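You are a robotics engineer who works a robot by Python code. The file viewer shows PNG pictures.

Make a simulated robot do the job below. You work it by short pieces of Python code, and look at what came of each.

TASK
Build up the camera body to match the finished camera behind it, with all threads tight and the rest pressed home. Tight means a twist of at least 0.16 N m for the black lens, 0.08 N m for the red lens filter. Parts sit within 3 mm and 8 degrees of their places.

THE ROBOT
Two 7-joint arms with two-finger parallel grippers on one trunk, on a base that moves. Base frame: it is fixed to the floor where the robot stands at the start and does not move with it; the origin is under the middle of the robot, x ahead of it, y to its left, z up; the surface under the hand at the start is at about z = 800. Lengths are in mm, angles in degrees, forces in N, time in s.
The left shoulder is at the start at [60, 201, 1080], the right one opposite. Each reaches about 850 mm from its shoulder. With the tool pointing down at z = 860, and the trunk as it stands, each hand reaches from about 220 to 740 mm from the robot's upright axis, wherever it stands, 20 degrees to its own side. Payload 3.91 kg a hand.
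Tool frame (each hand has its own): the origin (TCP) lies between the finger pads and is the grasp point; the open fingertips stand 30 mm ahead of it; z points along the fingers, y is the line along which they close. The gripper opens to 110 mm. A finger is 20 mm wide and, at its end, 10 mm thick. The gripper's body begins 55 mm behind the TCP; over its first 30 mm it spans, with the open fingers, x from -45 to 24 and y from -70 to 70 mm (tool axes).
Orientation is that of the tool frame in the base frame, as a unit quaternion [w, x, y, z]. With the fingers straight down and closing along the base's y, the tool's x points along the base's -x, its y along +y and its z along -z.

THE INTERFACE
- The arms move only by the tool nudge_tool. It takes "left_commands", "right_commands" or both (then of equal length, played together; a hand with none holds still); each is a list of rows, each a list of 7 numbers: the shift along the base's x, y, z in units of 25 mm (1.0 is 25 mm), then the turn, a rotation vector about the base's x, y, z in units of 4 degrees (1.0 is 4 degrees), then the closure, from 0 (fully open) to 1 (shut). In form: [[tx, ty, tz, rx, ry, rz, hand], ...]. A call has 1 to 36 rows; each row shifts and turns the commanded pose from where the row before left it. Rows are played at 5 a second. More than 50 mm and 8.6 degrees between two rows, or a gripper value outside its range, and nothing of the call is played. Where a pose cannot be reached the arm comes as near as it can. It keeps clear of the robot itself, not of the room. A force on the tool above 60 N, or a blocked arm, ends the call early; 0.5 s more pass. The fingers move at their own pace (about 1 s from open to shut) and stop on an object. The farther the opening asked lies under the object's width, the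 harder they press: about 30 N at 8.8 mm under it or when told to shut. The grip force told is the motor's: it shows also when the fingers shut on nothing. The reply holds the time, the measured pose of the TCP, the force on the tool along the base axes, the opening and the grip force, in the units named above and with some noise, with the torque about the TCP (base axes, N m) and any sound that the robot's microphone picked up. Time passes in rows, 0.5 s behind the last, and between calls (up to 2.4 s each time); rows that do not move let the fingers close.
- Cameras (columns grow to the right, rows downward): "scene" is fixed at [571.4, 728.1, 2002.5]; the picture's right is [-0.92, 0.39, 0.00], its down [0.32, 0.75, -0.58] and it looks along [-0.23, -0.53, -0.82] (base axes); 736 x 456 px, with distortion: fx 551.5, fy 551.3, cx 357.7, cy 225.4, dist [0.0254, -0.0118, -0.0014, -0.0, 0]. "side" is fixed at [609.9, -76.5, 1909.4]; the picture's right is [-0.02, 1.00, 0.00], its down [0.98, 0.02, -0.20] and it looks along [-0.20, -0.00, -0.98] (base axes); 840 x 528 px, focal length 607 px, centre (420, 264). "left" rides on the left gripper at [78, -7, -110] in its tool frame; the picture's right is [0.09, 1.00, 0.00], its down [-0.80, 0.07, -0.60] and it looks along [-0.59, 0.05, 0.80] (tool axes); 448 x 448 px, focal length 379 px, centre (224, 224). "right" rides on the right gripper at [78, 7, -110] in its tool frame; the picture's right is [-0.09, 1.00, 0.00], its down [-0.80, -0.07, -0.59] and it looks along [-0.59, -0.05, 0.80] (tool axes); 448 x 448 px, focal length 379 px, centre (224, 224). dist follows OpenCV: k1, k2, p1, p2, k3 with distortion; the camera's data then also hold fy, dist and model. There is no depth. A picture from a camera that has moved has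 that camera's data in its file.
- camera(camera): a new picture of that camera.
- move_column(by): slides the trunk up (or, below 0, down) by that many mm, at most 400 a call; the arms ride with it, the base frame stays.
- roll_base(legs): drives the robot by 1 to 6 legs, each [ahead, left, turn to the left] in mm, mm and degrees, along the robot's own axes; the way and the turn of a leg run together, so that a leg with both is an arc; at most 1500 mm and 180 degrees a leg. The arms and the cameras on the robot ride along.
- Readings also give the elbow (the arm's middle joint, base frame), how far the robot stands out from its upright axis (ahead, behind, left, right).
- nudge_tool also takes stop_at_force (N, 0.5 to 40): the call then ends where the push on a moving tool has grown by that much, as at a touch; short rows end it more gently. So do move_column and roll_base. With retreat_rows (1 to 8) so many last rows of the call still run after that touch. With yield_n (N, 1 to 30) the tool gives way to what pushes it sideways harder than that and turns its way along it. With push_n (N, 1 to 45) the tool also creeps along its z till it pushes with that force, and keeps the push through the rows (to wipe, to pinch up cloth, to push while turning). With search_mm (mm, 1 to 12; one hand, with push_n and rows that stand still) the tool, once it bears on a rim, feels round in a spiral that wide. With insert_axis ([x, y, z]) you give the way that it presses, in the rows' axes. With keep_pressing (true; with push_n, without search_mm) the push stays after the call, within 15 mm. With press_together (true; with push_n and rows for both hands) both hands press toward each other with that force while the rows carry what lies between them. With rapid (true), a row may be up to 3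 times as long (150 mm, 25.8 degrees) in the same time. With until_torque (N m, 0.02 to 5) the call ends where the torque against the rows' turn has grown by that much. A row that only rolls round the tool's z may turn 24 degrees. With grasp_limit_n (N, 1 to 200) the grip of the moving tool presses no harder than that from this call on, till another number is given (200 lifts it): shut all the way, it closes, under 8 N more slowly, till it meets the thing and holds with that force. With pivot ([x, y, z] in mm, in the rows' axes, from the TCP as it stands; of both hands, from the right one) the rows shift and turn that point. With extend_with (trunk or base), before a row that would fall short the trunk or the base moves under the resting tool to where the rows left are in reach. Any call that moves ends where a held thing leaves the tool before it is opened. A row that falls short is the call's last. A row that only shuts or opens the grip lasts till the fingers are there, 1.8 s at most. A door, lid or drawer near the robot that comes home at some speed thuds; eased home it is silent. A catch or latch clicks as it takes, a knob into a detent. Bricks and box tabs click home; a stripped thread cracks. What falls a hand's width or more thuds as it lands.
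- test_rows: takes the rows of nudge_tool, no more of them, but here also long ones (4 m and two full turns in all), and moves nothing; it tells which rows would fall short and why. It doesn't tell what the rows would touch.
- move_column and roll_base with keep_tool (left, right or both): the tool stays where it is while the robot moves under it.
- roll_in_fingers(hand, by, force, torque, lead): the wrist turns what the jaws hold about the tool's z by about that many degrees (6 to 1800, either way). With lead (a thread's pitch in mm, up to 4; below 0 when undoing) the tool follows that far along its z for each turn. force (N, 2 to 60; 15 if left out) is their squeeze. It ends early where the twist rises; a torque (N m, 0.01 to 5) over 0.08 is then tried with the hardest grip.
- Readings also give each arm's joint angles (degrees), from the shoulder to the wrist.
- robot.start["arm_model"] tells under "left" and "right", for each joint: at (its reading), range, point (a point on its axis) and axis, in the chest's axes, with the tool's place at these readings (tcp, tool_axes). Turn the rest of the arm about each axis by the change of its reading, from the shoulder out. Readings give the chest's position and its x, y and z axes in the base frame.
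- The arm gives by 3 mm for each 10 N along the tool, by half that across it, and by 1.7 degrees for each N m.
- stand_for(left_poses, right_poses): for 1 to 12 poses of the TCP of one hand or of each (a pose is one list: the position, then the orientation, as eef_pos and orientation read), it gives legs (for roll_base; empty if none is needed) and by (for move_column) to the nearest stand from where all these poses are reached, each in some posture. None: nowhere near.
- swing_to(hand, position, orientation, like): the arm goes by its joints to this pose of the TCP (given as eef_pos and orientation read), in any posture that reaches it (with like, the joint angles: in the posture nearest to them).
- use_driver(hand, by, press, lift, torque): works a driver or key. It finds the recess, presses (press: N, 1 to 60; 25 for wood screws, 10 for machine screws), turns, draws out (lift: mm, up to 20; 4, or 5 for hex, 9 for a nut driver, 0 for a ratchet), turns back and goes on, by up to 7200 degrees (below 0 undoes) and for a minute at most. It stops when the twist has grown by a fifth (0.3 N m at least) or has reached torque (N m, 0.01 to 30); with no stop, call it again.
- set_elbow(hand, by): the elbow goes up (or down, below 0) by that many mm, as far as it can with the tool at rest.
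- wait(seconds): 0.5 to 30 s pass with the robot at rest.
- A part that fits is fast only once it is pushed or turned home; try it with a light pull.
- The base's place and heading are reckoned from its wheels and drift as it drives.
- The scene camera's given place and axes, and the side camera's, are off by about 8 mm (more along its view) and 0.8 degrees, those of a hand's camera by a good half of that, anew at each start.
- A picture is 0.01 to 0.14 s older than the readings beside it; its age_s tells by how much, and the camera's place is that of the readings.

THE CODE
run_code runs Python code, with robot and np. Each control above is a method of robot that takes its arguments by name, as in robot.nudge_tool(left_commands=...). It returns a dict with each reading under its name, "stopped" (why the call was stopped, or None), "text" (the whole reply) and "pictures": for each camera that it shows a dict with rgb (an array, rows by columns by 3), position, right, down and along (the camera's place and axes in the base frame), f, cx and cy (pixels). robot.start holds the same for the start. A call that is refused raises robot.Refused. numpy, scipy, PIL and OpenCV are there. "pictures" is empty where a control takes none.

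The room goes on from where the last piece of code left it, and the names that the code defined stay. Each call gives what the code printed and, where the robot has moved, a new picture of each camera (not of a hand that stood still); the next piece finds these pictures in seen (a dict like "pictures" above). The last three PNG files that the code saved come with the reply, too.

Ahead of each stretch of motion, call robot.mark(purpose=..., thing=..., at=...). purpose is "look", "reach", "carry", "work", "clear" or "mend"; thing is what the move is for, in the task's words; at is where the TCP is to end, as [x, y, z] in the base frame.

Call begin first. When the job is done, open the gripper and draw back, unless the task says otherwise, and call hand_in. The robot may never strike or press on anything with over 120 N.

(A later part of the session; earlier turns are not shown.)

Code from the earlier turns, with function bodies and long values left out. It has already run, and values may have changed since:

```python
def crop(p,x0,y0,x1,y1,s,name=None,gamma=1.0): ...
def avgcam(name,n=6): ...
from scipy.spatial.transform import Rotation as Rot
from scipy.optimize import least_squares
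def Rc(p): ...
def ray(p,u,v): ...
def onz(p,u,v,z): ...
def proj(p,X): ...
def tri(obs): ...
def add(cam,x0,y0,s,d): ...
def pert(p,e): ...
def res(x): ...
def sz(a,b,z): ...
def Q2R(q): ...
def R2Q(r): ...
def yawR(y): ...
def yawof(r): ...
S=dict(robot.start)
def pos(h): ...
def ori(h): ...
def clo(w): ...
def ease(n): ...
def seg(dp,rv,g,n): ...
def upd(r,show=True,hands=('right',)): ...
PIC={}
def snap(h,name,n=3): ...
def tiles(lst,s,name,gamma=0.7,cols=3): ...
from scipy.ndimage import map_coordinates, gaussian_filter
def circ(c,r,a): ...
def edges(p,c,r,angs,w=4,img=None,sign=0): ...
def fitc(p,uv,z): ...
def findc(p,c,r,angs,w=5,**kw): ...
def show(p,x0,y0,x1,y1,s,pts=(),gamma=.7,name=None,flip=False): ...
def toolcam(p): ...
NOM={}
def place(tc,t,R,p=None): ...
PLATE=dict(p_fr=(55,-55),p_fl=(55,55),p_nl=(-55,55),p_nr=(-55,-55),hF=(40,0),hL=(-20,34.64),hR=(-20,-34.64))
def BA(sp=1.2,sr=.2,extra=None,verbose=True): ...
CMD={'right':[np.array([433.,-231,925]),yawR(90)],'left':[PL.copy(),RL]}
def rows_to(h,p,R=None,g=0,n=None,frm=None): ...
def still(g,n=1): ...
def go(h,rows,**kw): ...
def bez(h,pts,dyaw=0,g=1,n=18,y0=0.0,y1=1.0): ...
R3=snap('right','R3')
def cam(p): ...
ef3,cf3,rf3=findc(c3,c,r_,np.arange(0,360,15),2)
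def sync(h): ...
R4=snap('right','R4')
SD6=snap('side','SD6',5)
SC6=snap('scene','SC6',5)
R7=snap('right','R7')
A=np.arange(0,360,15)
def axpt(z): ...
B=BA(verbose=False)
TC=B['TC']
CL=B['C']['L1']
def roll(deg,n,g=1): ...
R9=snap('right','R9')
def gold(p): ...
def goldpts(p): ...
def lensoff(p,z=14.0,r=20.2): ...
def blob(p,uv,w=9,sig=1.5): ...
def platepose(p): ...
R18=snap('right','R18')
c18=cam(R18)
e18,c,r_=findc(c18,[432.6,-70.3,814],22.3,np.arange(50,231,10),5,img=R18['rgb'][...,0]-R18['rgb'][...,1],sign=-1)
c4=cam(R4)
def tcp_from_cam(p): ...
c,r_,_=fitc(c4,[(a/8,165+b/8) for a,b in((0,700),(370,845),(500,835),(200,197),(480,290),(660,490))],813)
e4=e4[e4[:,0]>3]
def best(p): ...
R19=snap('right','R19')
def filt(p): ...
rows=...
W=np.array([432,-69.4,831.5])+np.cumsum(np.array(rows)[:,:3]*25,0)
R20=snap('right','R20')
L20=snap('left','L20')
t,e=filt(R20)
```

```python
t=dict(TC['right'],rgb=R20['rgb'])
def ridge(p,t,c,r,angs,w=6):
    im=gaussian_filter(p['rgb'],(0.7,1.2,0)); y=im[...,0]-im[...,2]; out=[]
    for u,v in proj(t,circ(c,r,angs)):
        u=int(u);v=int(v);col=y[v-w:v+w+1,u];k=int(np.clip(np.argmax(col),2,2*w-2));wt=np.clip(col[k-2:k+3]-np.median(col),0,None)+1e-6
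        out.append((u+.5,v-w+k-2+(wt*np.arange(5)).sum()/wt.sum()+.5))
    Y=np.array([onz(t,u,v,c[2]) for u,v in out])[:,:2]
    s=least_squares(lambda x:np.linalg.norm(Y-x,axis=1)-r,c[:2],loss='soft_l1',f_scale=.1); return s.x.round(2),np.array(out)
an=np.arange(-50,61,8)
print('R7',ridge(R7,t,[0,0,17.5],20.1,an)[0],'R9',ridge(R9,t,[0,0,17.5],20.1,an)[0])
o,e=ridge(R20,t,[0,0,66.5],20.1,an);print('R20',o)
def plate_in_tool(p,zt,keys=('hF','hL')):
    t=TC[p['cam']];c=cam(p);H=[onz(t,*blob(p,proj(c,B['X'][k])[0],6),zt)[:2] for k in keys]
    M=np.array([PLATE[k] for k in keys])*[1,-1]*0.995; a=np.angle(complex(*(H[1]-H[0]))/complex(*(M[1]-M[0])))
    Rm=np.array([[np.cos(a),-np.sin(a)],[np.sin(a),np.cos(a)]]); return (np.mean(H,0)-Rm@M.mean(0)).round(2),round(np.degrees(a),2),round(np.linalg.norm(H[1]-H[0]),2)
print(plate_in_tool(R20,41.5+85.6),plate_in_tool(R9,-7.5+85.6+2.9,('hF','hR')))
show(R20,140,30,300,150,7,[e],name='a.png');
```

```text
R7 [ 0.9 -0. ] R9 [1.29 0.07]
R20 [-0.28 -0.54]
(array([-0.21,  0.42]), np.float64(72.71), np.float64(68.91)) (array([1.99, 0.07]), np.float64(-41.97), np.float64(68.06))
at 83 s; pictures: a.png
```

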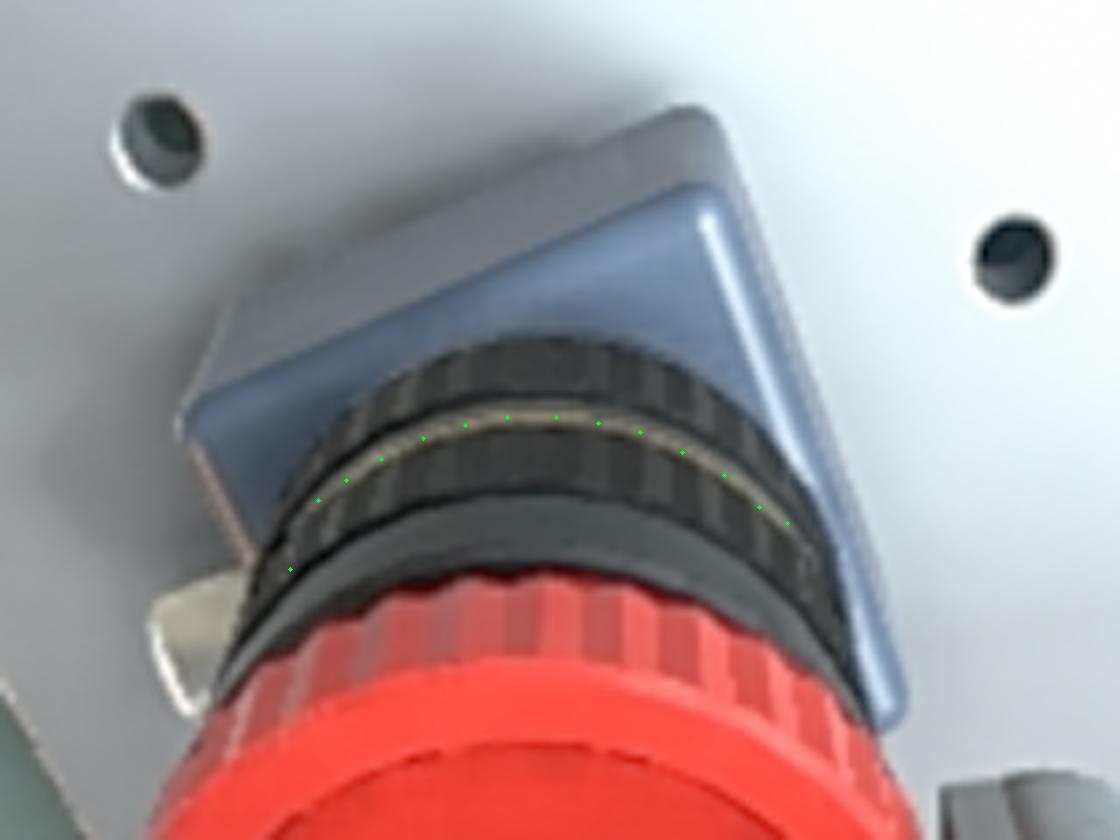

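```python
go('right',[[-0.4/25,-0.1/25,-3/25,0,0,0,1],[0,0,-2/25,0,0,0,1]]+[[0,0,-1.1/25,0,0,0,1]]*9,stop_at_force=3.5)
L21=snap('left','L21');R21=snap('right','R21');filt(R21)
def redtop(p):
    im=p['rgb']; y=im[...,0]-im[...,1]; out=[]
    for u in (198,204,210,216,222):
        col=y[172:215,u-1:u+2].mean(1); d=-np.diff(gaussian_filter(col,.7)); k=np.argmax(d); w=np.clip(d[max(k-2,0):k+3],0,None); out.append(173+max(k-2,0)+(w*np.arange(len(w))).sum()/w.sum())
    return np.round(out,2)
print(redtop(L20),redtop(L21))
show(L21,160,130,280,240,10,[proj(CL,circ([275.5,261.1,896.3],21,A))],.6,'a.png',flip=True);
```

```text
t 85.2 stopped stopped in row 7 (right hand): the force on the tool changed by as much as was asked; the commanded pose now lies on the row's line, as far along as the tool got chest [1.3, 1.2, 1079.6]
  right [274.8 259.2 925.7] yaw -110.3 lean [0. 0.] F [-2.0, -1.0, -0.1] T [-0.03, -0.09, 0.01] w 43.4 g 30.0 q [-41.5, 73.7, 40.2, 76.7, -51.8, 69.3, -154.0]
  > right joints allow a turn about the tool's z of: [360.0, -20.0]
  > stopped in row 7 (right hand): the force on the tool changed by as much as was asked; the commanded pose now lies on the row's line, as far along as the tool got
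circle [-1.63 -0.28 21.3 ] 22.54 0.09
far edge x -24.17
[213.22 209.62 209.54 209.49 207.31] [207.73 206.33 209.49 209.86 210.07]
at 85 s; pictures: scene, right, side, a.png
```

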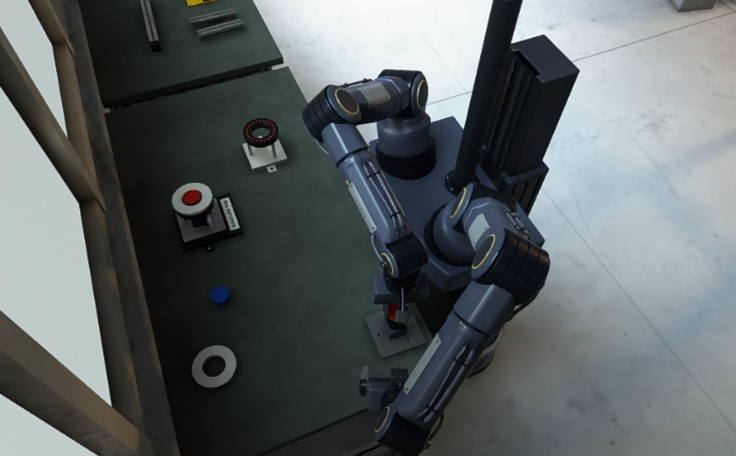

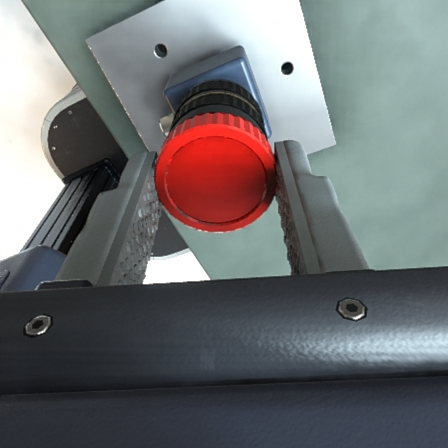

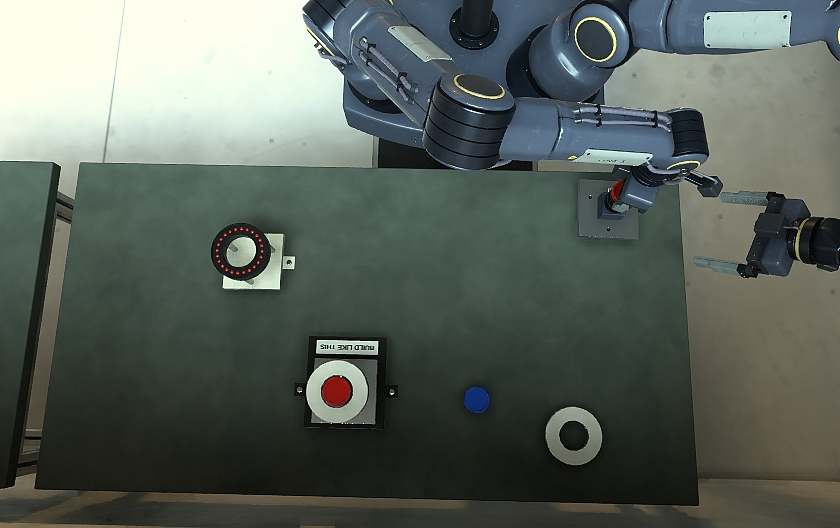

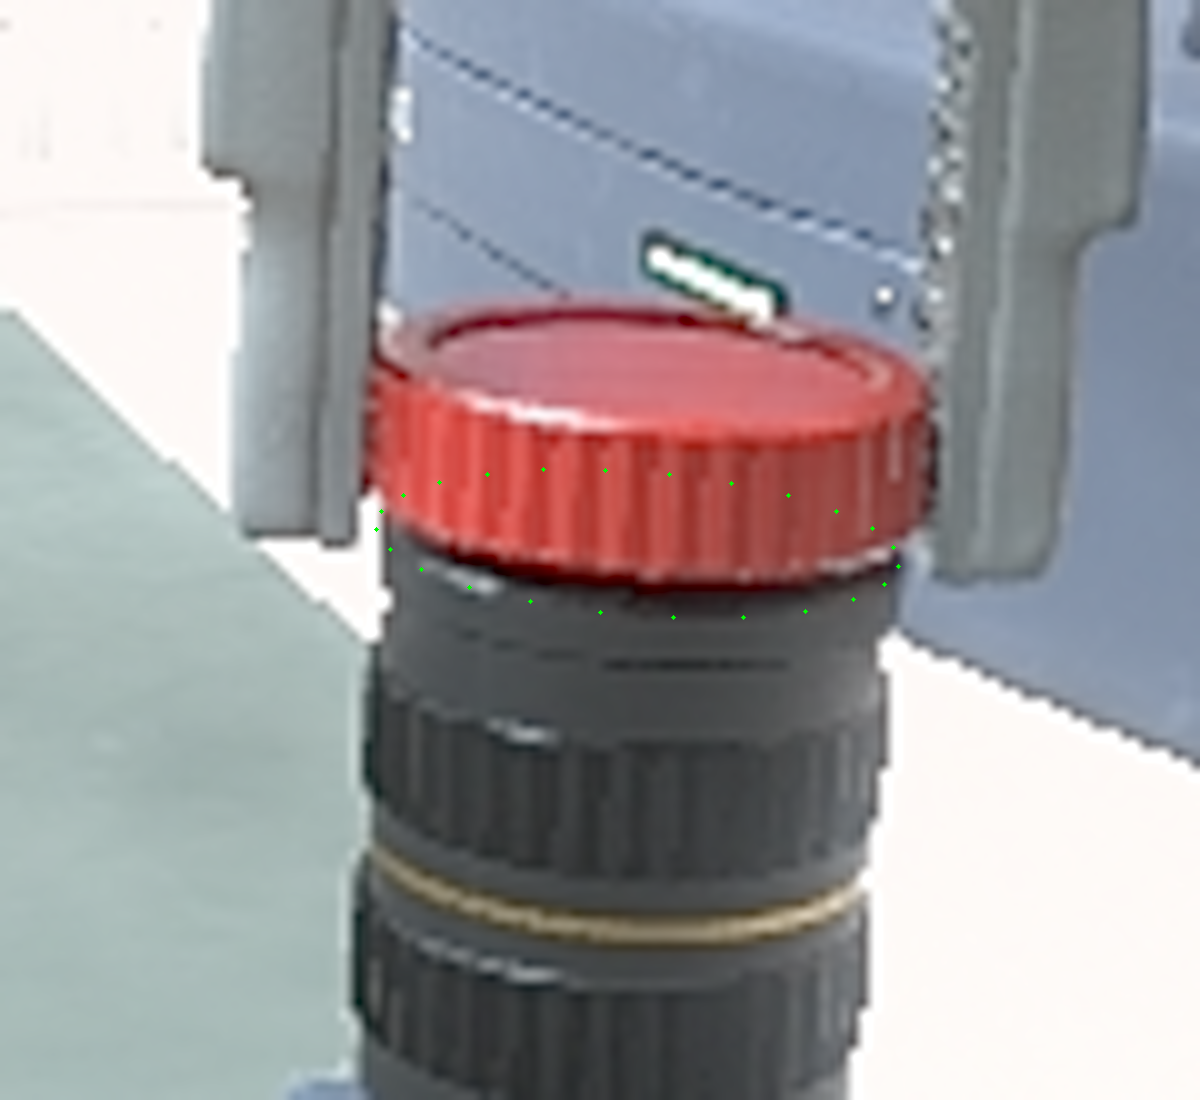

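```python
def redbot(p):
    im=p['rgb']; y=im[...,0]; out=[]
    for u in (198,204,210,216):
        col=y[174:187,u-2:u+3].mean(1); d=np.diff(gaussian_filter(col,.6)); k=np.argmax(d); w=np.clip(d[max(k-1,0):k+2],0,None); out.append(175+max(k-1,0)+(w*np.arange(len(w))).sum()/w.sum())
    return np.round(out,2)
robot.mark(purpose='work',thing='red lens filter',at=[275,260.8,924])
go('right',roll(300,22),push_n=5,until_torque=0.07)
L22=snap('left','L22');R22=snap('right','R22');filt(R22)
for p in (L21,L22): print(redbot(p),gold(p)[:4],platepose(p))
show(L22,160,130,280,240,10,[proj(CL,circ([275.5,261.1,896.3],21,A))],.6,'a.png',flip=True);
```

```text
t 90.1 stopped None chest [1.3, 1.5, 1079.8]
  right [276.5 260.6 927.2] yaw -50.3 lean [ 0.21 -0.35] F [0.0, -4.2, 6.4] T [-0.05, -0.04, -0.02] w 43.4 g 29.4 q [-78.3, 68.5, -22.9, 76.3, 15.4, 57.2, 105.5]
  > right joints allow a turn about the tool's z of: [80.0, -320.0]
circle [-1.05 -0.1  21.3 ] 23.22 0.02
far edge x -24.27
[182.64 181.98 182.14 182.29] [147.81 146.81 146.29 146.27] (array([274.9, 261.1]), -2.6, 69.0)
[181.86 181.66 181.75 181.82] [147.88 146.9  146.33 146.35] (array([274.8, 260.6]), -5.8, 68.9)
at 90 s; pictures: scene, right, side, a.png
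```

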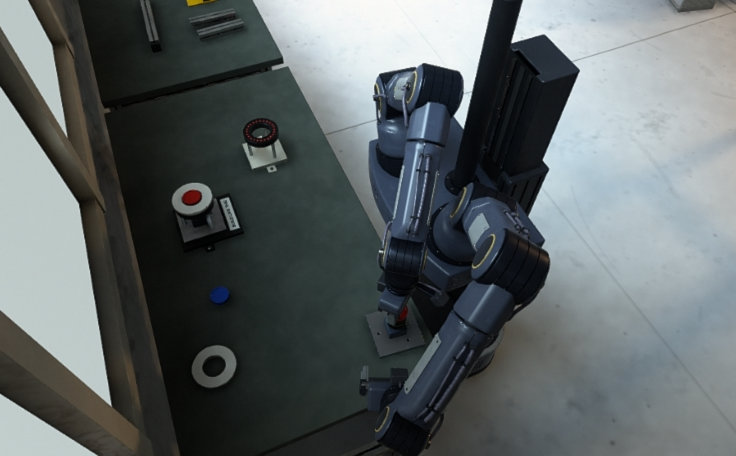

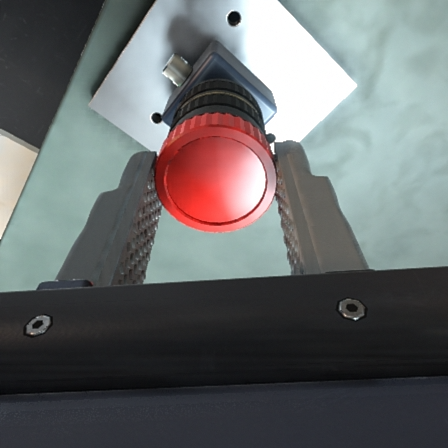

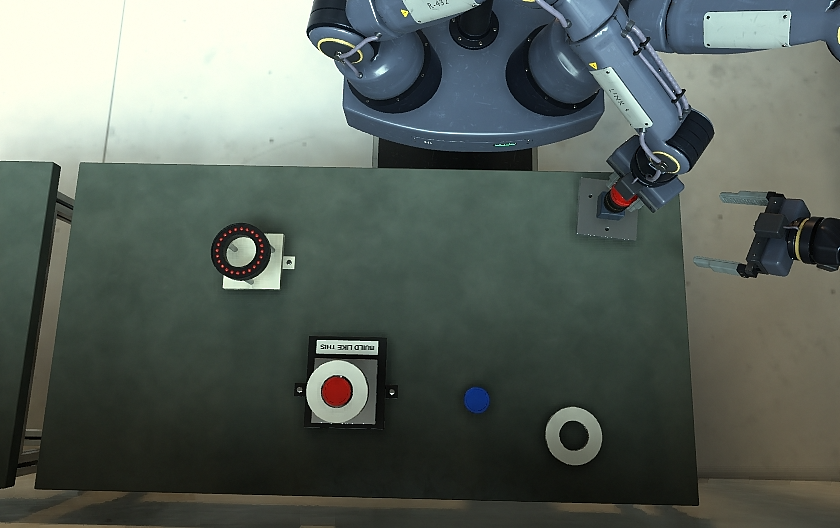

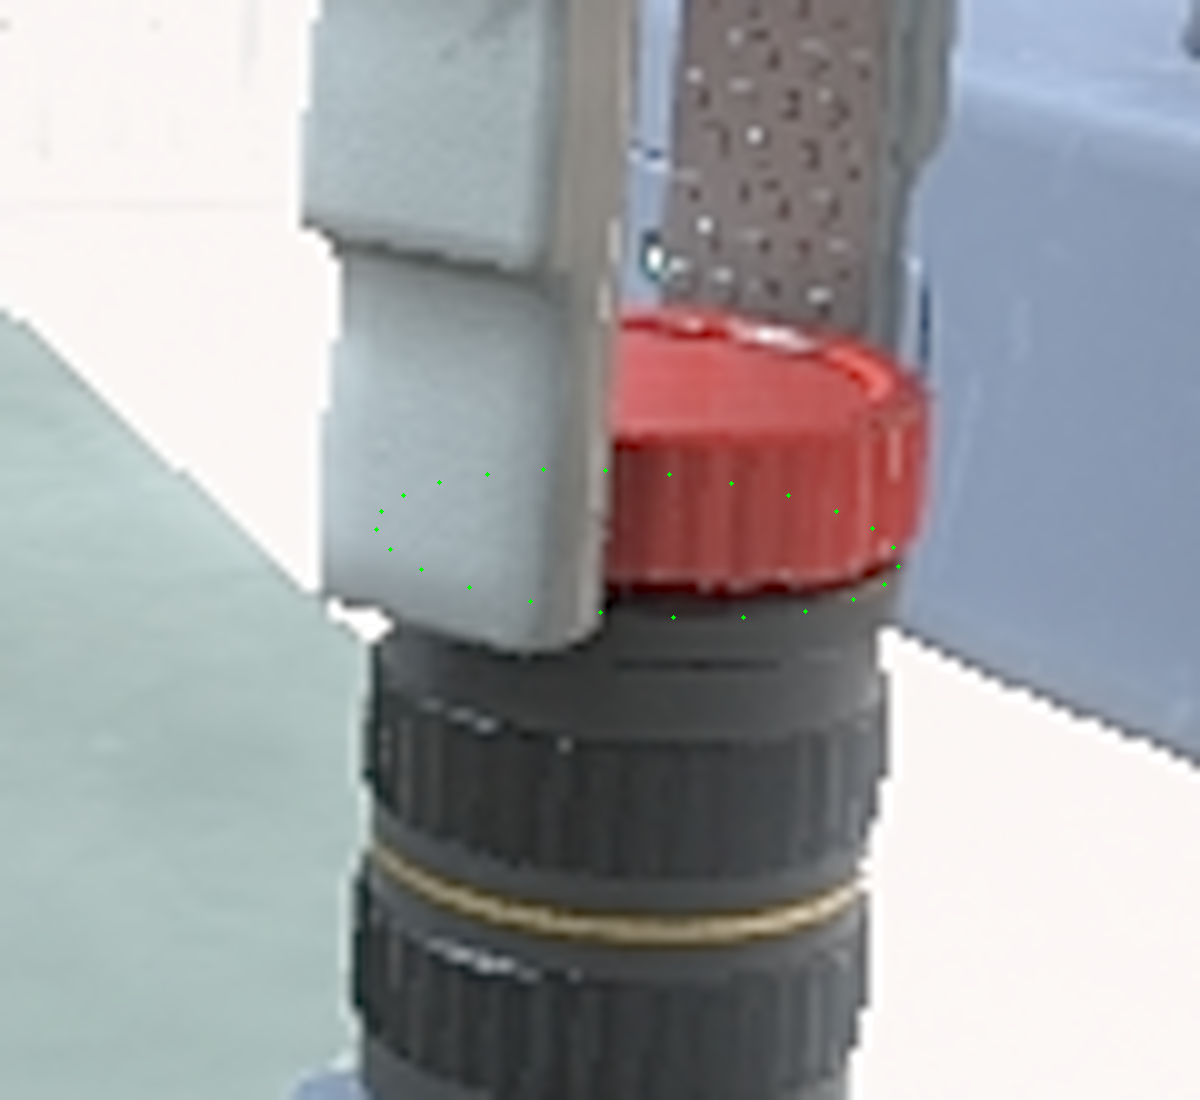

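```python
go('right',still(clo(60),1)+[[0,0,4.5/25/13,0,0,300/13/4,clo(60)]]*13)
L23=snap('left','L23');R23=snap('right','R23');filt(R23)
print(redbot(L23),gold(L23)[:4],platepose(L23))
show(L23,150,130,280,240,9,[],.6,'a.png',flip=True);
```

```text
t 93.7 stopped None chest [1.1, 2.4, 1078.8]
  right [275.4 261.9 928.6] yaw -109.9 lean [-0.22 -0.29] F [-0.4, -1.0, 0.2] T [0.0, 0.01, 0.01] w 59.4 g 0.0 q [-41.4, 73.9, 40.4, 76.2, -51.9, 69.9, -154.4]
  > right joints allow a turn about the tool's z of: [360.0, -20.0]
circle [-1.47 -1.12 21.3 ] 22.73 0.05
far edge x -24.2
[181.96 181.64 181.7  181.85] [148.   147.   146.63 146.63] (array([274.8, 260.6]), -5.7, 69.0)
at 94 s; pictures: scene, right, side, a.png
```

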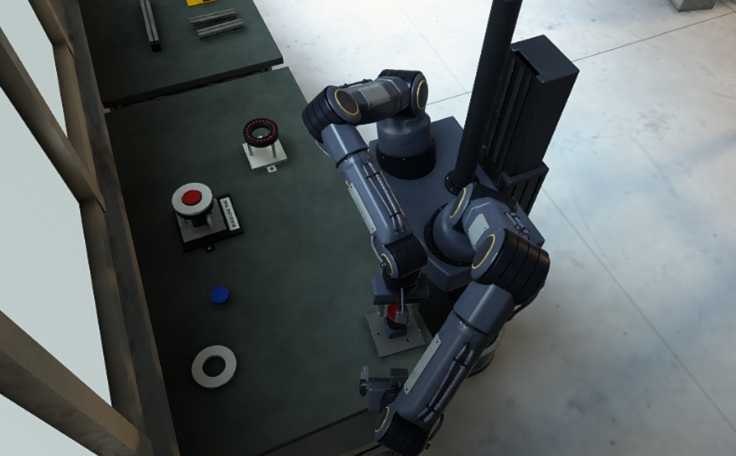

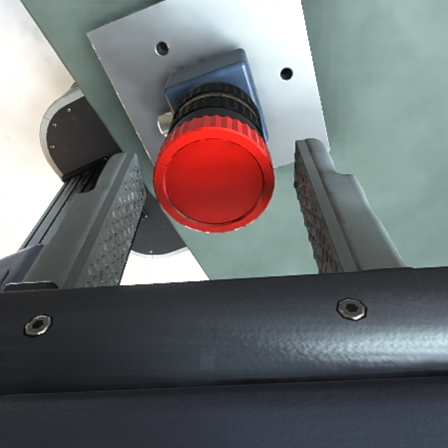

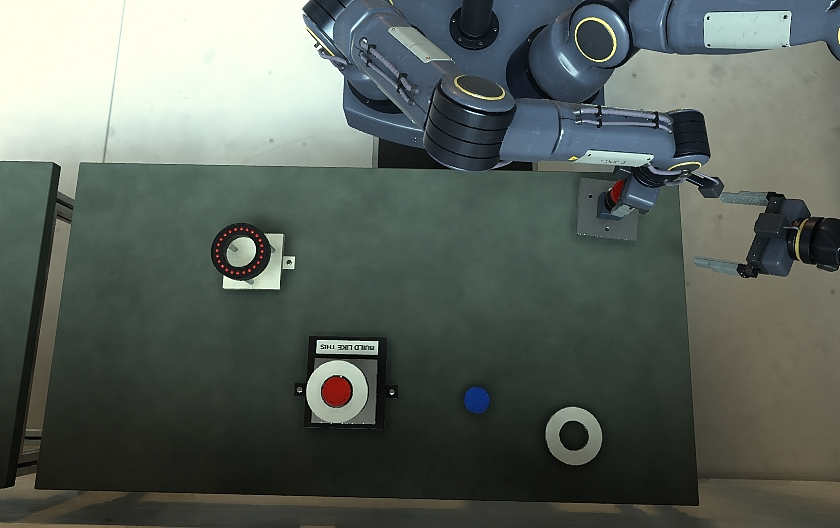

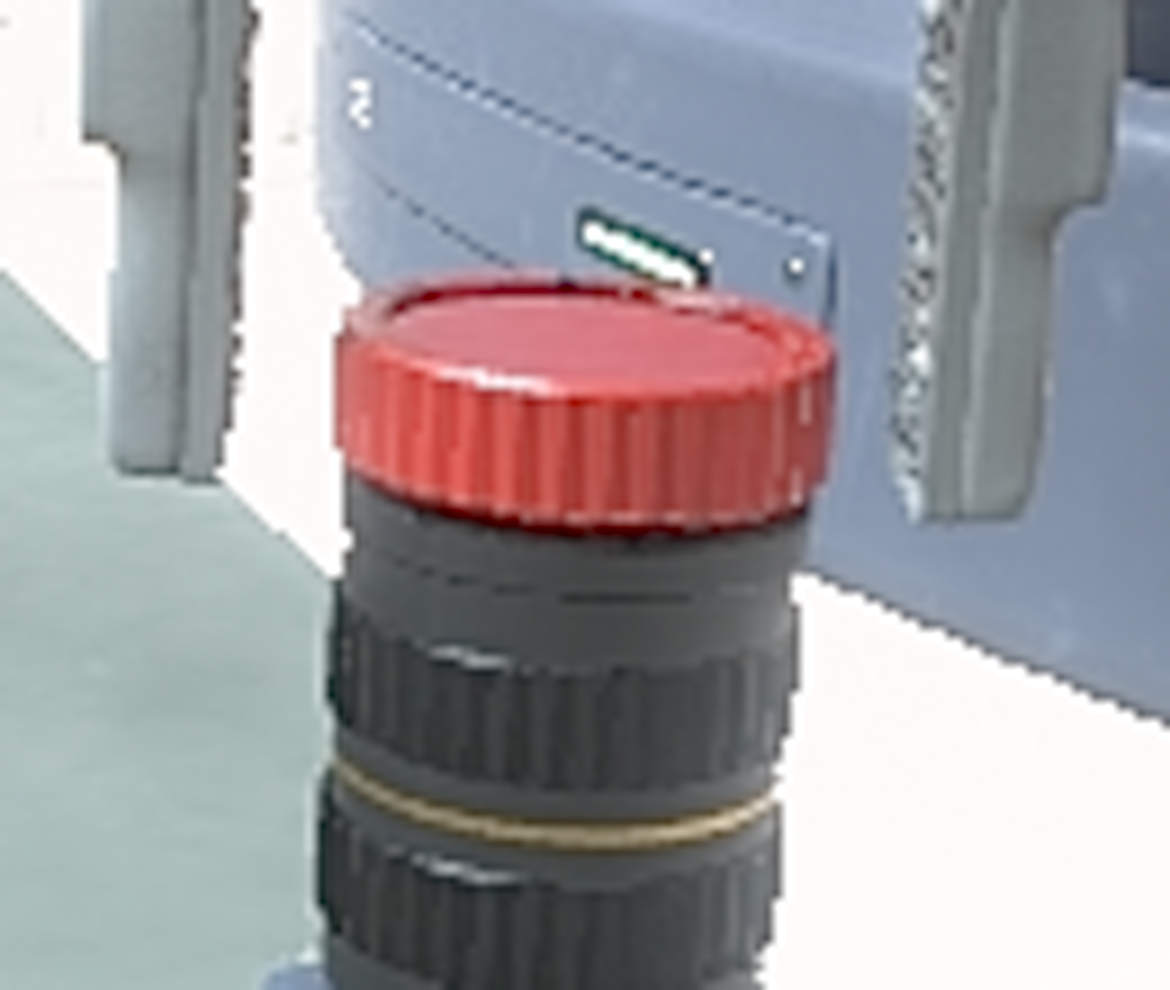

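```python
go('right',[[-0.7/25,-0.5/25,1/25,0,0,0,clo(52)]]+still(1,1))
th=-5.7
for i in range(3):
    if i: go('right',still(clo(58),1)+[[0,0,2.8/25/13,0,0,300/13/4,clo(58)]]*13+still(1,1))
    go('right',roll(300,26),push_n=6,until_torque=0.07)
    L24=snap('left','L24');pp=platepose(L24);print(redbot(L24),gold(L24)[:4],pp)
    if S['stopped'] or abs(pp[1]-th)>4 or abs(pp[2]-69)>3: break
    th=pp[1]
show(L24,150,130,280,240,9,[],.6,'a.png',flip=True);
```

```text
t 94.9 stopped None chest [0.9, 2.4, 1078.8]
  right [275.  259.9 929.3] yaw -109.9 lean [-0.38 -0.26] F [-1.8, 0.3, -0.2] T [0.02, -0.01, 0.01] w 43.5 g 30.2 q [-41.3, 73.7, 40.4, 76.6, -51.8, 69.7, -154.4]
  > right joints allow a turn about the tool's z of: [360.0, -20.0]
t 100.5 stopped None chest [1.0, 1.5, 1079.5]
  right [276.1 260.2 927.1] yaw -49.8 lean [ 0.11 -0.3 ] F [0.8, -3.7, 7.6] T [-0.1, -0.01, 0.03] w 43.5 g 30.0 q [-78.1, 68.4, -22.8, 76.2, 15.3, 57.4, 105.1]
  > right joints allow a turn about the tool's z of: [80.0, -320.0]
[181.32 180.68 180.66 180.84] [147.98 146.94 146.33 146.28] (array([275.2, 260.5]), -7.3, 68.6)
t 105.4 stopped None chest [1.4, 2.0, 1079.4]
  right [274.9 260.3 927.9] yaw -110.1 lean [-0.32  0.06] F [-1.5, -0.6, -0.4] T [0.05, -0.03, 0.02] w 43.1 g 30.0 q [-41.4, 73.8, 40.4, 76.5, -51.9, 69.6, -154.2]
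  > right joints allow a turn about the tool's z of: [360.0, -20.0]
t 111.1 stopped None chest [1.1, 1.9, 1079.4]
  right [276.1 262.  927. ] yaw -50.1 lean [-0.1  -0.21] F [0.4, -0.7, 4.7] T [-0.08, 0.01, 0.04] w 43.1 g 29.6 q [-78.2, 68.4, -22.7, 76.3, 15.4, 57.1, 105.3]
  > right joints allow a turn about the tool's z of: [80.0, -320.0]
[180.32 179.88 179.9  180.65] [148.   146.98 146.4  146.35] (array([275.1, 260.7]), -7.2, 68.7)
t 115.9 stopped None chest [2.0, 2.2, 1079.2]
  right [274.9 259.4 927.5] yaw -110.3 lean [-0.13  0.19] F [0.0, 2.7, 2.4] T [-0.02, -0.02, 0.01] w 43.2 g 30.2 q [-41.3, 73.7, 40.4, 76.9, -52.0, 69.3, -153.9]
  > right joints allow a turn about the tool's z of: [360.0, -20.0]
t 119.7 stopped stopped in row 17 (right hand): the torque grew by the amount asked; the commanded pose is now the measured one chest [1.9, 1.8, 1079.1]
  right [275.5 261.8 926.5] yaw 79.1 lean [0.26 0.22] F [0.6, -1.9, 0.4] T [-0.02, -0.06, -0.04] w 43.2 g 30.0 q [-60.7, 65.9, 6.4, 76.8, -17.5, 56.7, -2.9]
  > right joints allow a turn about the tool's z of: [210.0, -190.0]
  > stopped in row 17 (right hand): the torque grew by the amount asked; the commanded pose is now the measured one
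[180.94 179.92 180.   180.22] [149.05 147.78 147.11 146.89] (array([275.9, 259.3]), -2.8, 68.6)
at 120 s; pictures: scene, right, side, a.png
```

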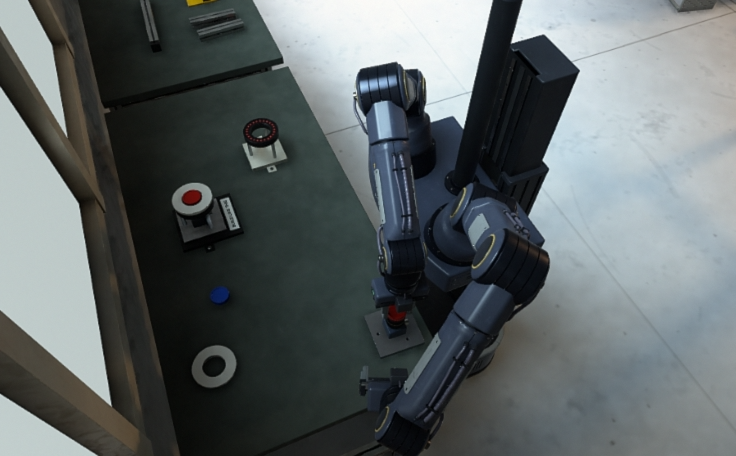

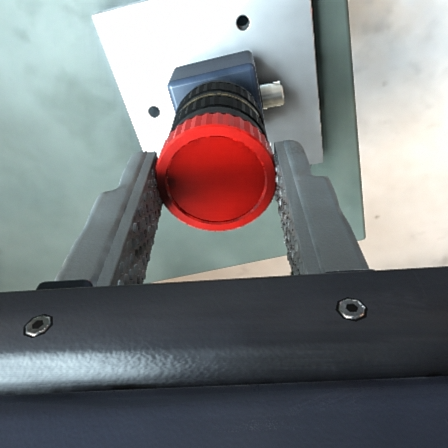

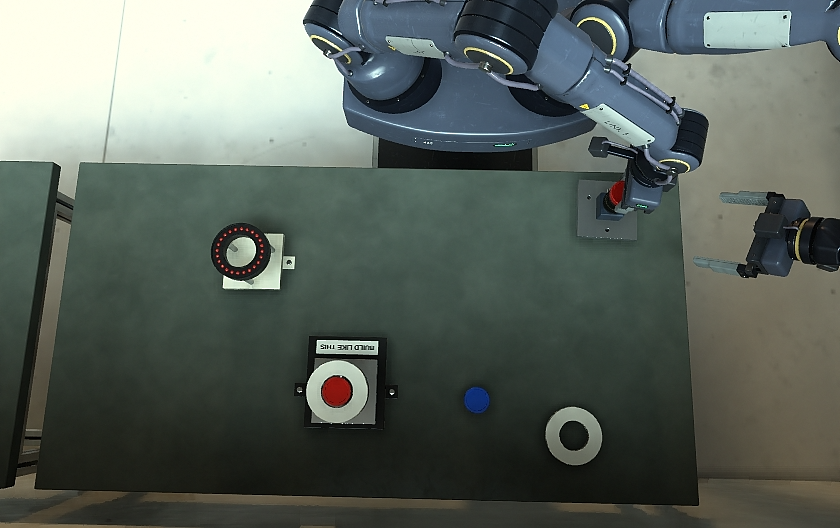

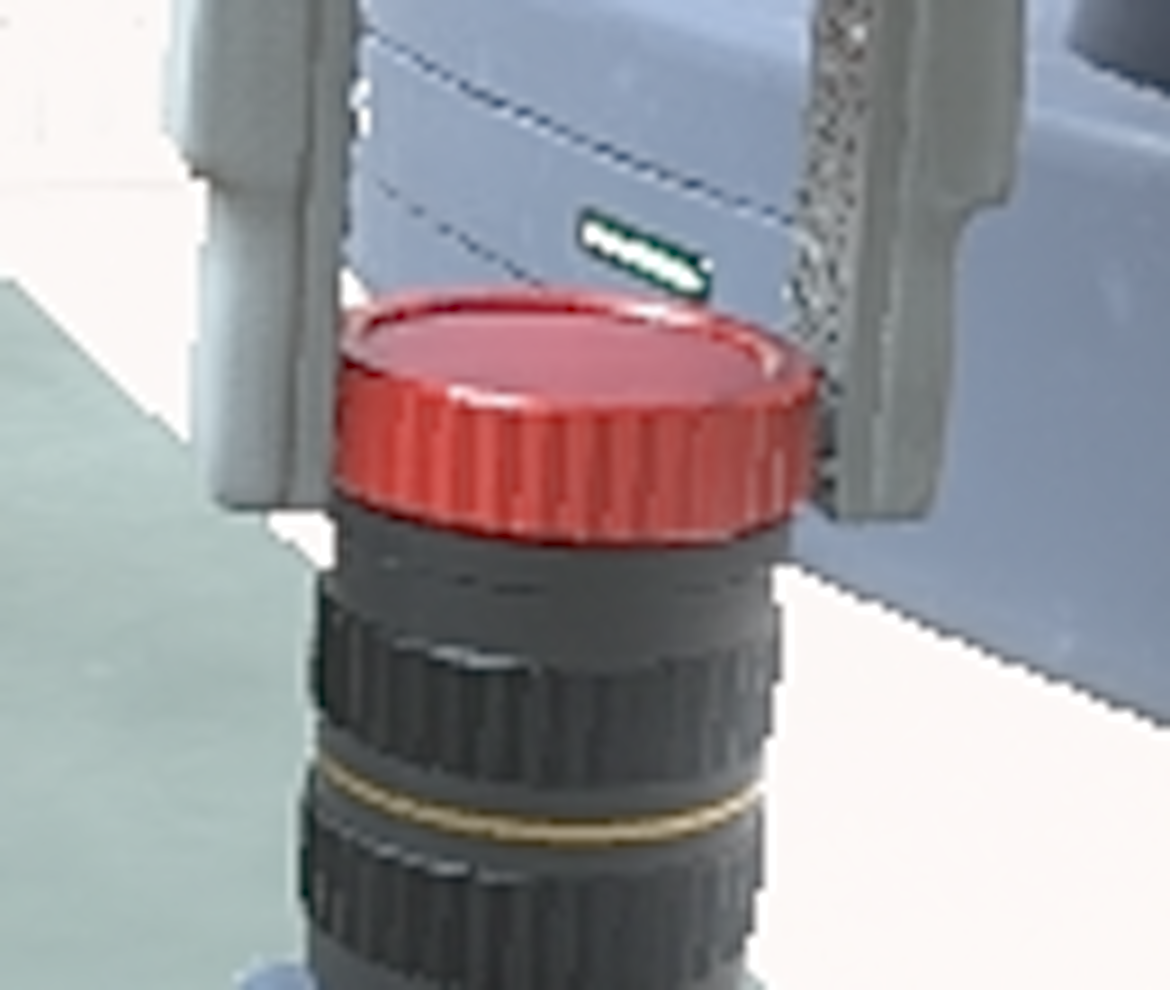

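```python
go('right',[[0,0,-1.8/25,0,0,0,1]]*2+roll(0.9,3)+still(1,2))
for i in range(4):
    if S['right_ft_torque'][2]>=0.14: break
    go('right',roll(1.0,2)+still(1,2))
L25=snap('left','L25');print(redbot(L25),gold(L25)[:4],platepose(L25))
crop(SD6,200,210,305,300,11,'a.png',.7);crop(SC6,232,108,297,180,15,'b.png',.6);
```

```text
t 121.1 stopped None chest [1.5, 1.5, 1079.2]
  right [275.4 262.  926.4] yaw 78.8 lean [0.18 0.15] F [0.2, -2.8, 8.4] T [-0.04, -0.02, 0.11] w 43.2 g 30.5 q [-60.8, 66.0, 6.2, 76.6, -17.4, 56.9, -2.5]
  > left_mean force: [0.07, 0.31, -0.28]
  > right_mean force: [0.26, -4.2, 8.78]
  > right joints allow a turn about the tool's z of: [210.0, -190.0]
t 122.1 stopped None chest [1.7, 1.6, 1079.2]
  right [275.4 262.1 926.4] yaw 77.2 lean [0.36 0.29] F [1.3, -3.9, 8.3] T [0.0, 0.04, -0.01] w 43.2 g 30.0 q [-61.1, 65.9, 5.9, 76.7, -17.1, 56.6, -1.2]
  > left_mean force: [-0.21, 0.06, -0.31]
  > right_mean force: [2.05, -3.34, 8.73]
  > right joints allow a turn about the tool's z of: [210.0, -190.0]
t 122.9 stopped None chest [1.5, 1.6, 1079.2]
  right [275.4 262.  926.4] yaw 76.6 lean [0.36 0.28] F [0.5, -3.8, 8.9] T [0.02, -0.01, 0.15] w 43.2 g 30.2 q [-61.1, 65.9, 5.8, 76.7, -16.9, 56.6, -0.7]
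  > left_mean force: [0.28, 0.23, -0.22]
  > right_mean force: [0.64, -3.58, 8.13]
  > right joints allow a turn about the tool's z of: [210.0, -200.0]
[180.86 179.88 179.93 180.14] [149.04 147.77 147.08 146.89] (array([276. , 259.4]), -2.9, 68.6)
at 123 s; pictures: scene, side, a.png, b.png
```

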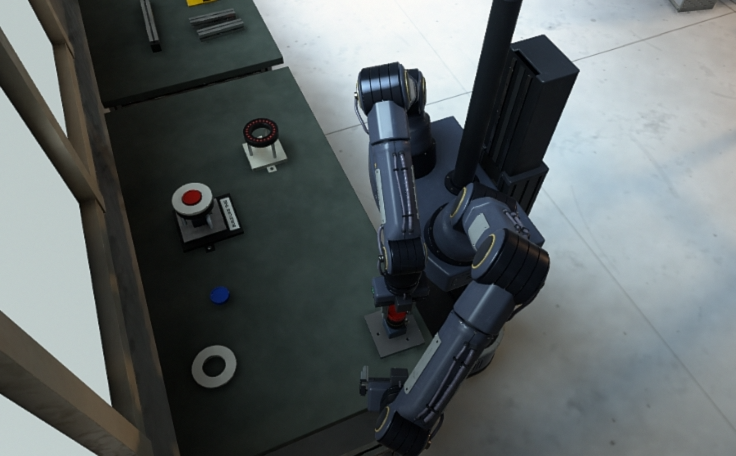

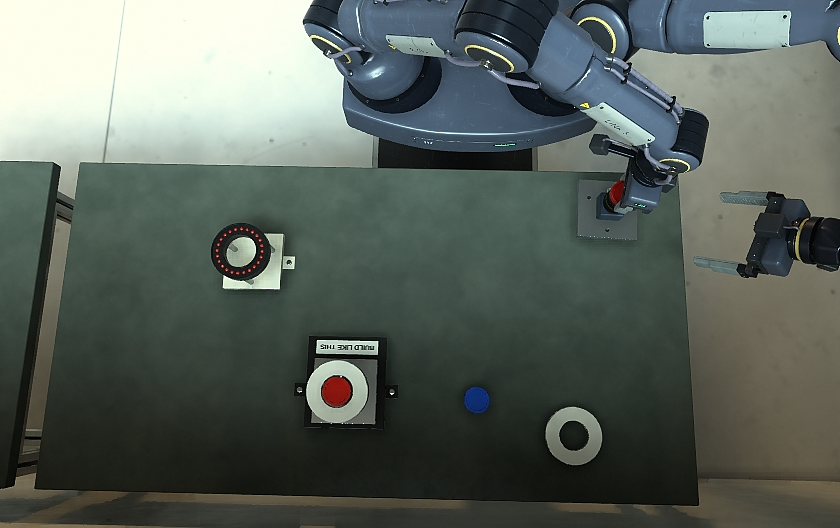

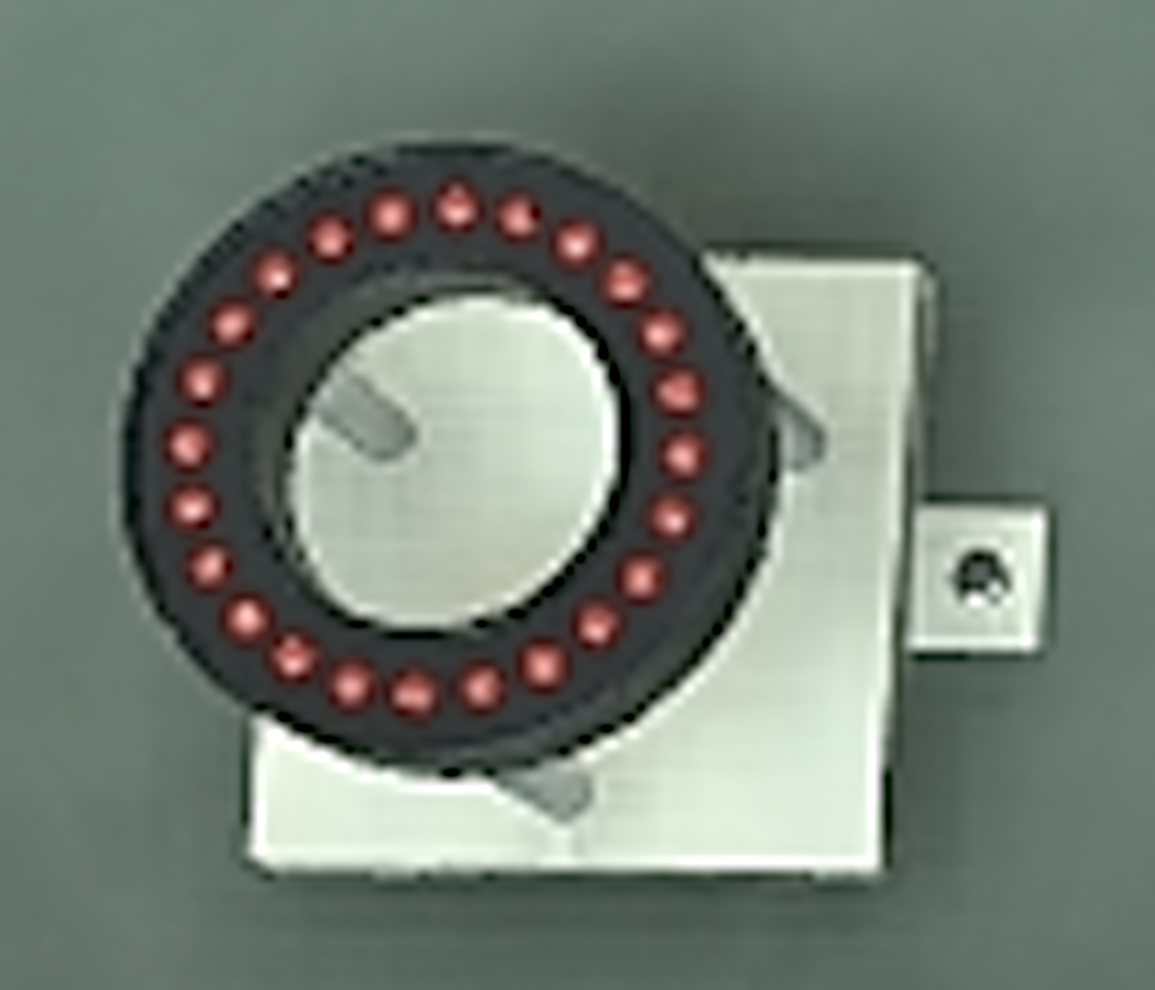

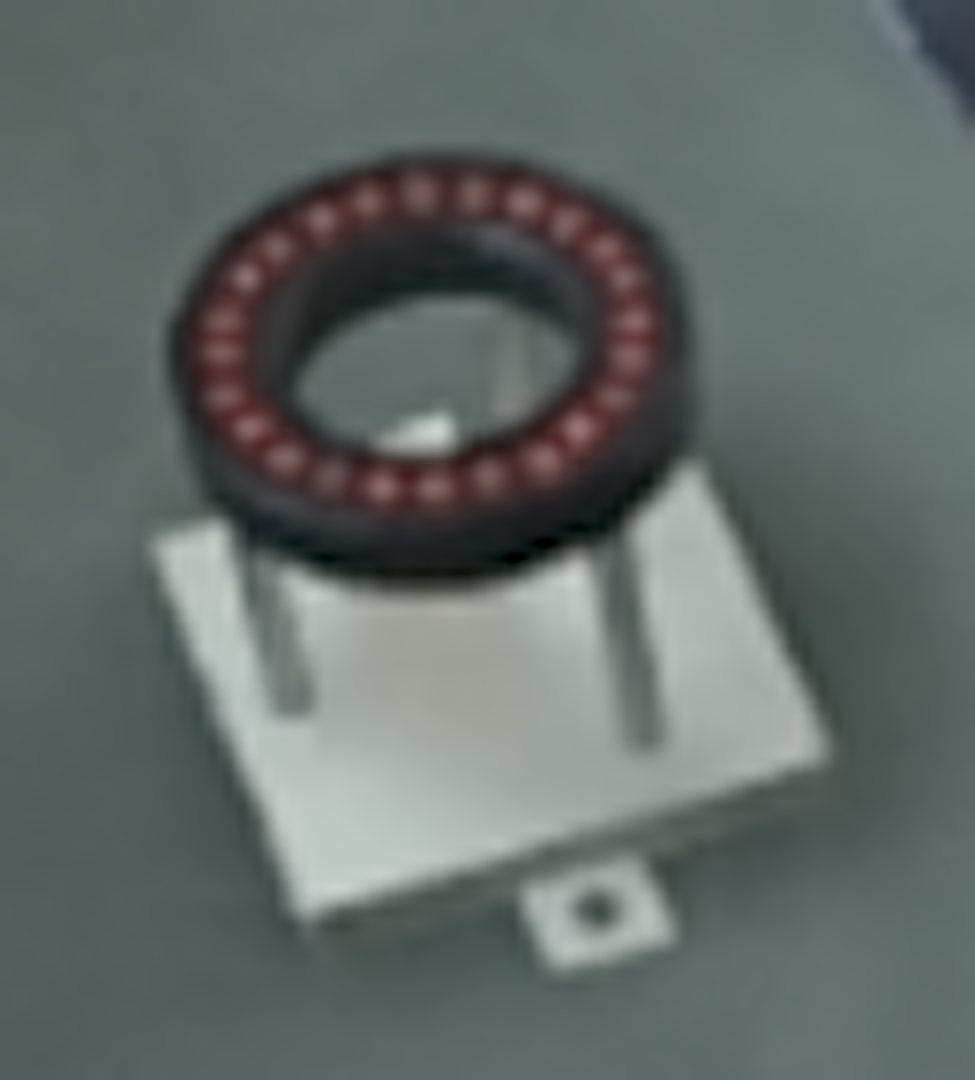

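```python
for i in range(3): upd(robot.wait(seconds=0.5))
```

```text
t 123.4 stopped None chest [1.5, 1.6, 1079.2]
  right [275.4 262.1 926.4] yaw 76.6 lean [0.36 0.28] F [1.1, -4.5, 9.1] T [-0.04, 0.03, 0.12] w 43.2 g 29.8 q [-61.1, 65.9, 5.8, 76.7, -16.9, 56.6, -0.7]
  > left_mean force: [-0.43, 0.03, 0.27]
  > right_mean force: [0.39, -3.39, 8.2]
t 123.9 stopped None chest [1.5, 1.6, 1079.2]
  right [275.4 262.1 926.4] yaw 76.6 lean [0.36 0.28] F [0.2, -3.2, 8.6] T [-0.02, 0.0, 0.16] w 43.2 g 30.3 q [-61.1, 65.9, 5.8, 76.7, -16.9, 56.6, -0.7]
  > left_mean force: [-0.21, 0.14, 0.28]
  > right_mean force: [0.65, -3.56, 8.62]
t 124.4 stopped None chest [1.5, 1.6, 1079.2]
  right [275.4 262.1 926.4] yaw 76.6 lean [0.36 0.28] F [0.7, -3.9, 8.4] T [-0.02, 0.03, 0.14] w 43.2 g 30.2 q [-61.1, 65.9, 5.8, 76.7, -16.9, 56.6, -0.7]
  > left_mean force: [0.07, -0.27, -0.07]
  > right_mean force: [0.17, -3.96, 8.31]
at 124 s; pictures: scene, side
```

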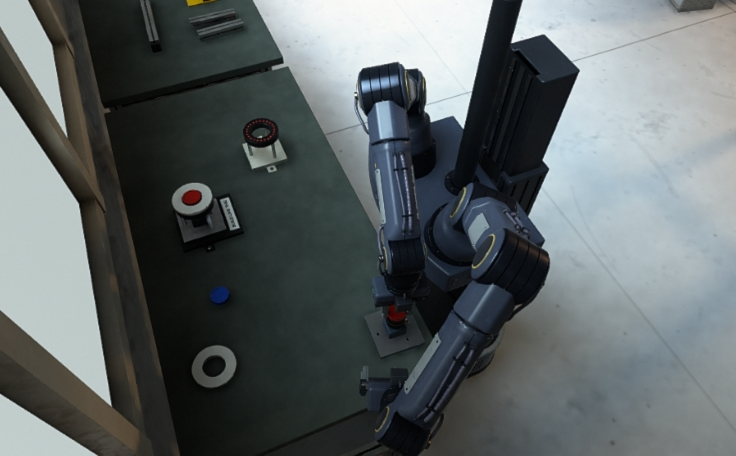

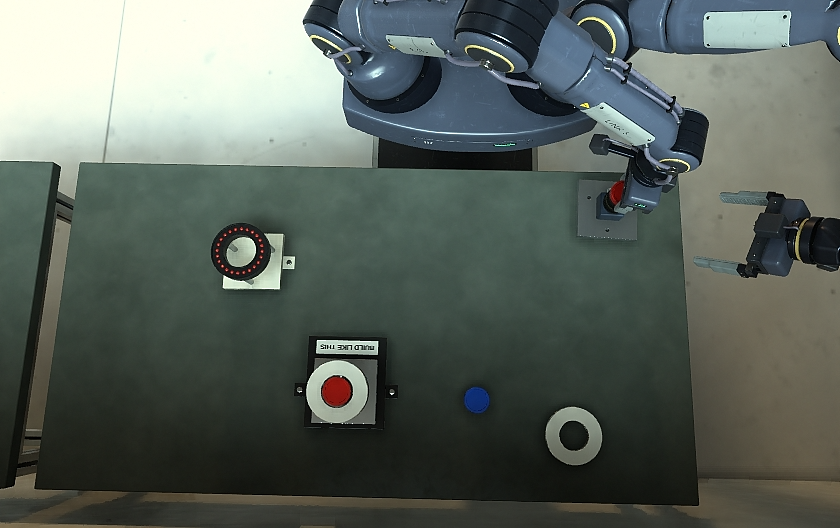

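```python
print(tri([(cam(SD6),200+436/11,210+451/11),(cam(SC6),232+427/15,108+340/15)]))
robot.mark(purpose='clear',thing='red lens filter',at=[275.5,261,955])
go('right',[[0,0,3.5/25,0,0,0,clo(64)]]+still(clo(64),1))
sync('right'); y=yawof(ori('right')); lean=np.degrees((yawR(y)*ori('right').inv()).as_rotvec())*0.6
robot.mark(purpose='reach',thing='ring light',at=[388.5,-392.8,960])
CMD['right'][1]=yawR(y)
rows=bez('right',[[275,261,1010],[330,100,975],[388.5,-392.8,995],[388.5,-392.8,960]],60-y,0,20)
for r_ in rows[2:6]: r_[3]+=lean[0]/16; r_[4]+=lean[1]/16
print((pos('right')+np.cumsum(np.array(rows)[:,:3]*25,0))[:3])
go('right',rows)
R26=snap('right','R26');L26=snap('left','L26');print(platepose(L26),best(R26)[0],best(R26)[1].apply([0,0,57.3]))
crop(R26,80,0,360,260,4,'a.png',.7)
show(L26,160,100,270,220,9,[proj(CL,circ([276,259.4,907],22.4,A))],.6,'b.png',flip=True);
```

```text
(array([ 388.69027358, -393.34866404,  895.31167199]), [array([0. , 0.2]), array([ 0.1, -0.1])])
t 125.3 stopped None chest [1.5, 1.9, 1080.5]
  right [276.4 262.4 927.1] yaw 76.1 lean [0.25 0.05] F [0.7, 0.0, 0.7] T [0.0, 0.0, -0.02] w 64.6 g 0.1 q [-61.1, 65.9, 5.7, 76.6, -16.7, 56.8, -0.3]
  > right joints allow a turn about the tool's z of: [210.0, -200.0]
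[[277.44445344 257.67626917 946.10070936]
 [281.97022896 240.1270536  962.11373489]
 [288.32500702 213.89114397 971.55779526]]
t 130.5 stopped None chest [2.2, 0.5, 1080.5]
  right [ 388.8 -393.3  960.5] yaw 59.8 lean [0.07 0.57] F [0.7, 0.6, 0.2] T [0.01, 0.0, -0.03] w 110.0 g 0.1 q [11.0, 18.0, -16.9, 106.7, -16.3, 48.1, -76.6]
  > right joints allow a turn about the tool's z of: [310.0, -100.0]
(array([276.1, 260.1]), -3.2, 68.5) [ 388.45174874 -393.19284798  960.89249543] [  0.06109958   0.56972888 -57.29713497]
at 131 s; pictures: scene, right, side, a.png, b.png
```

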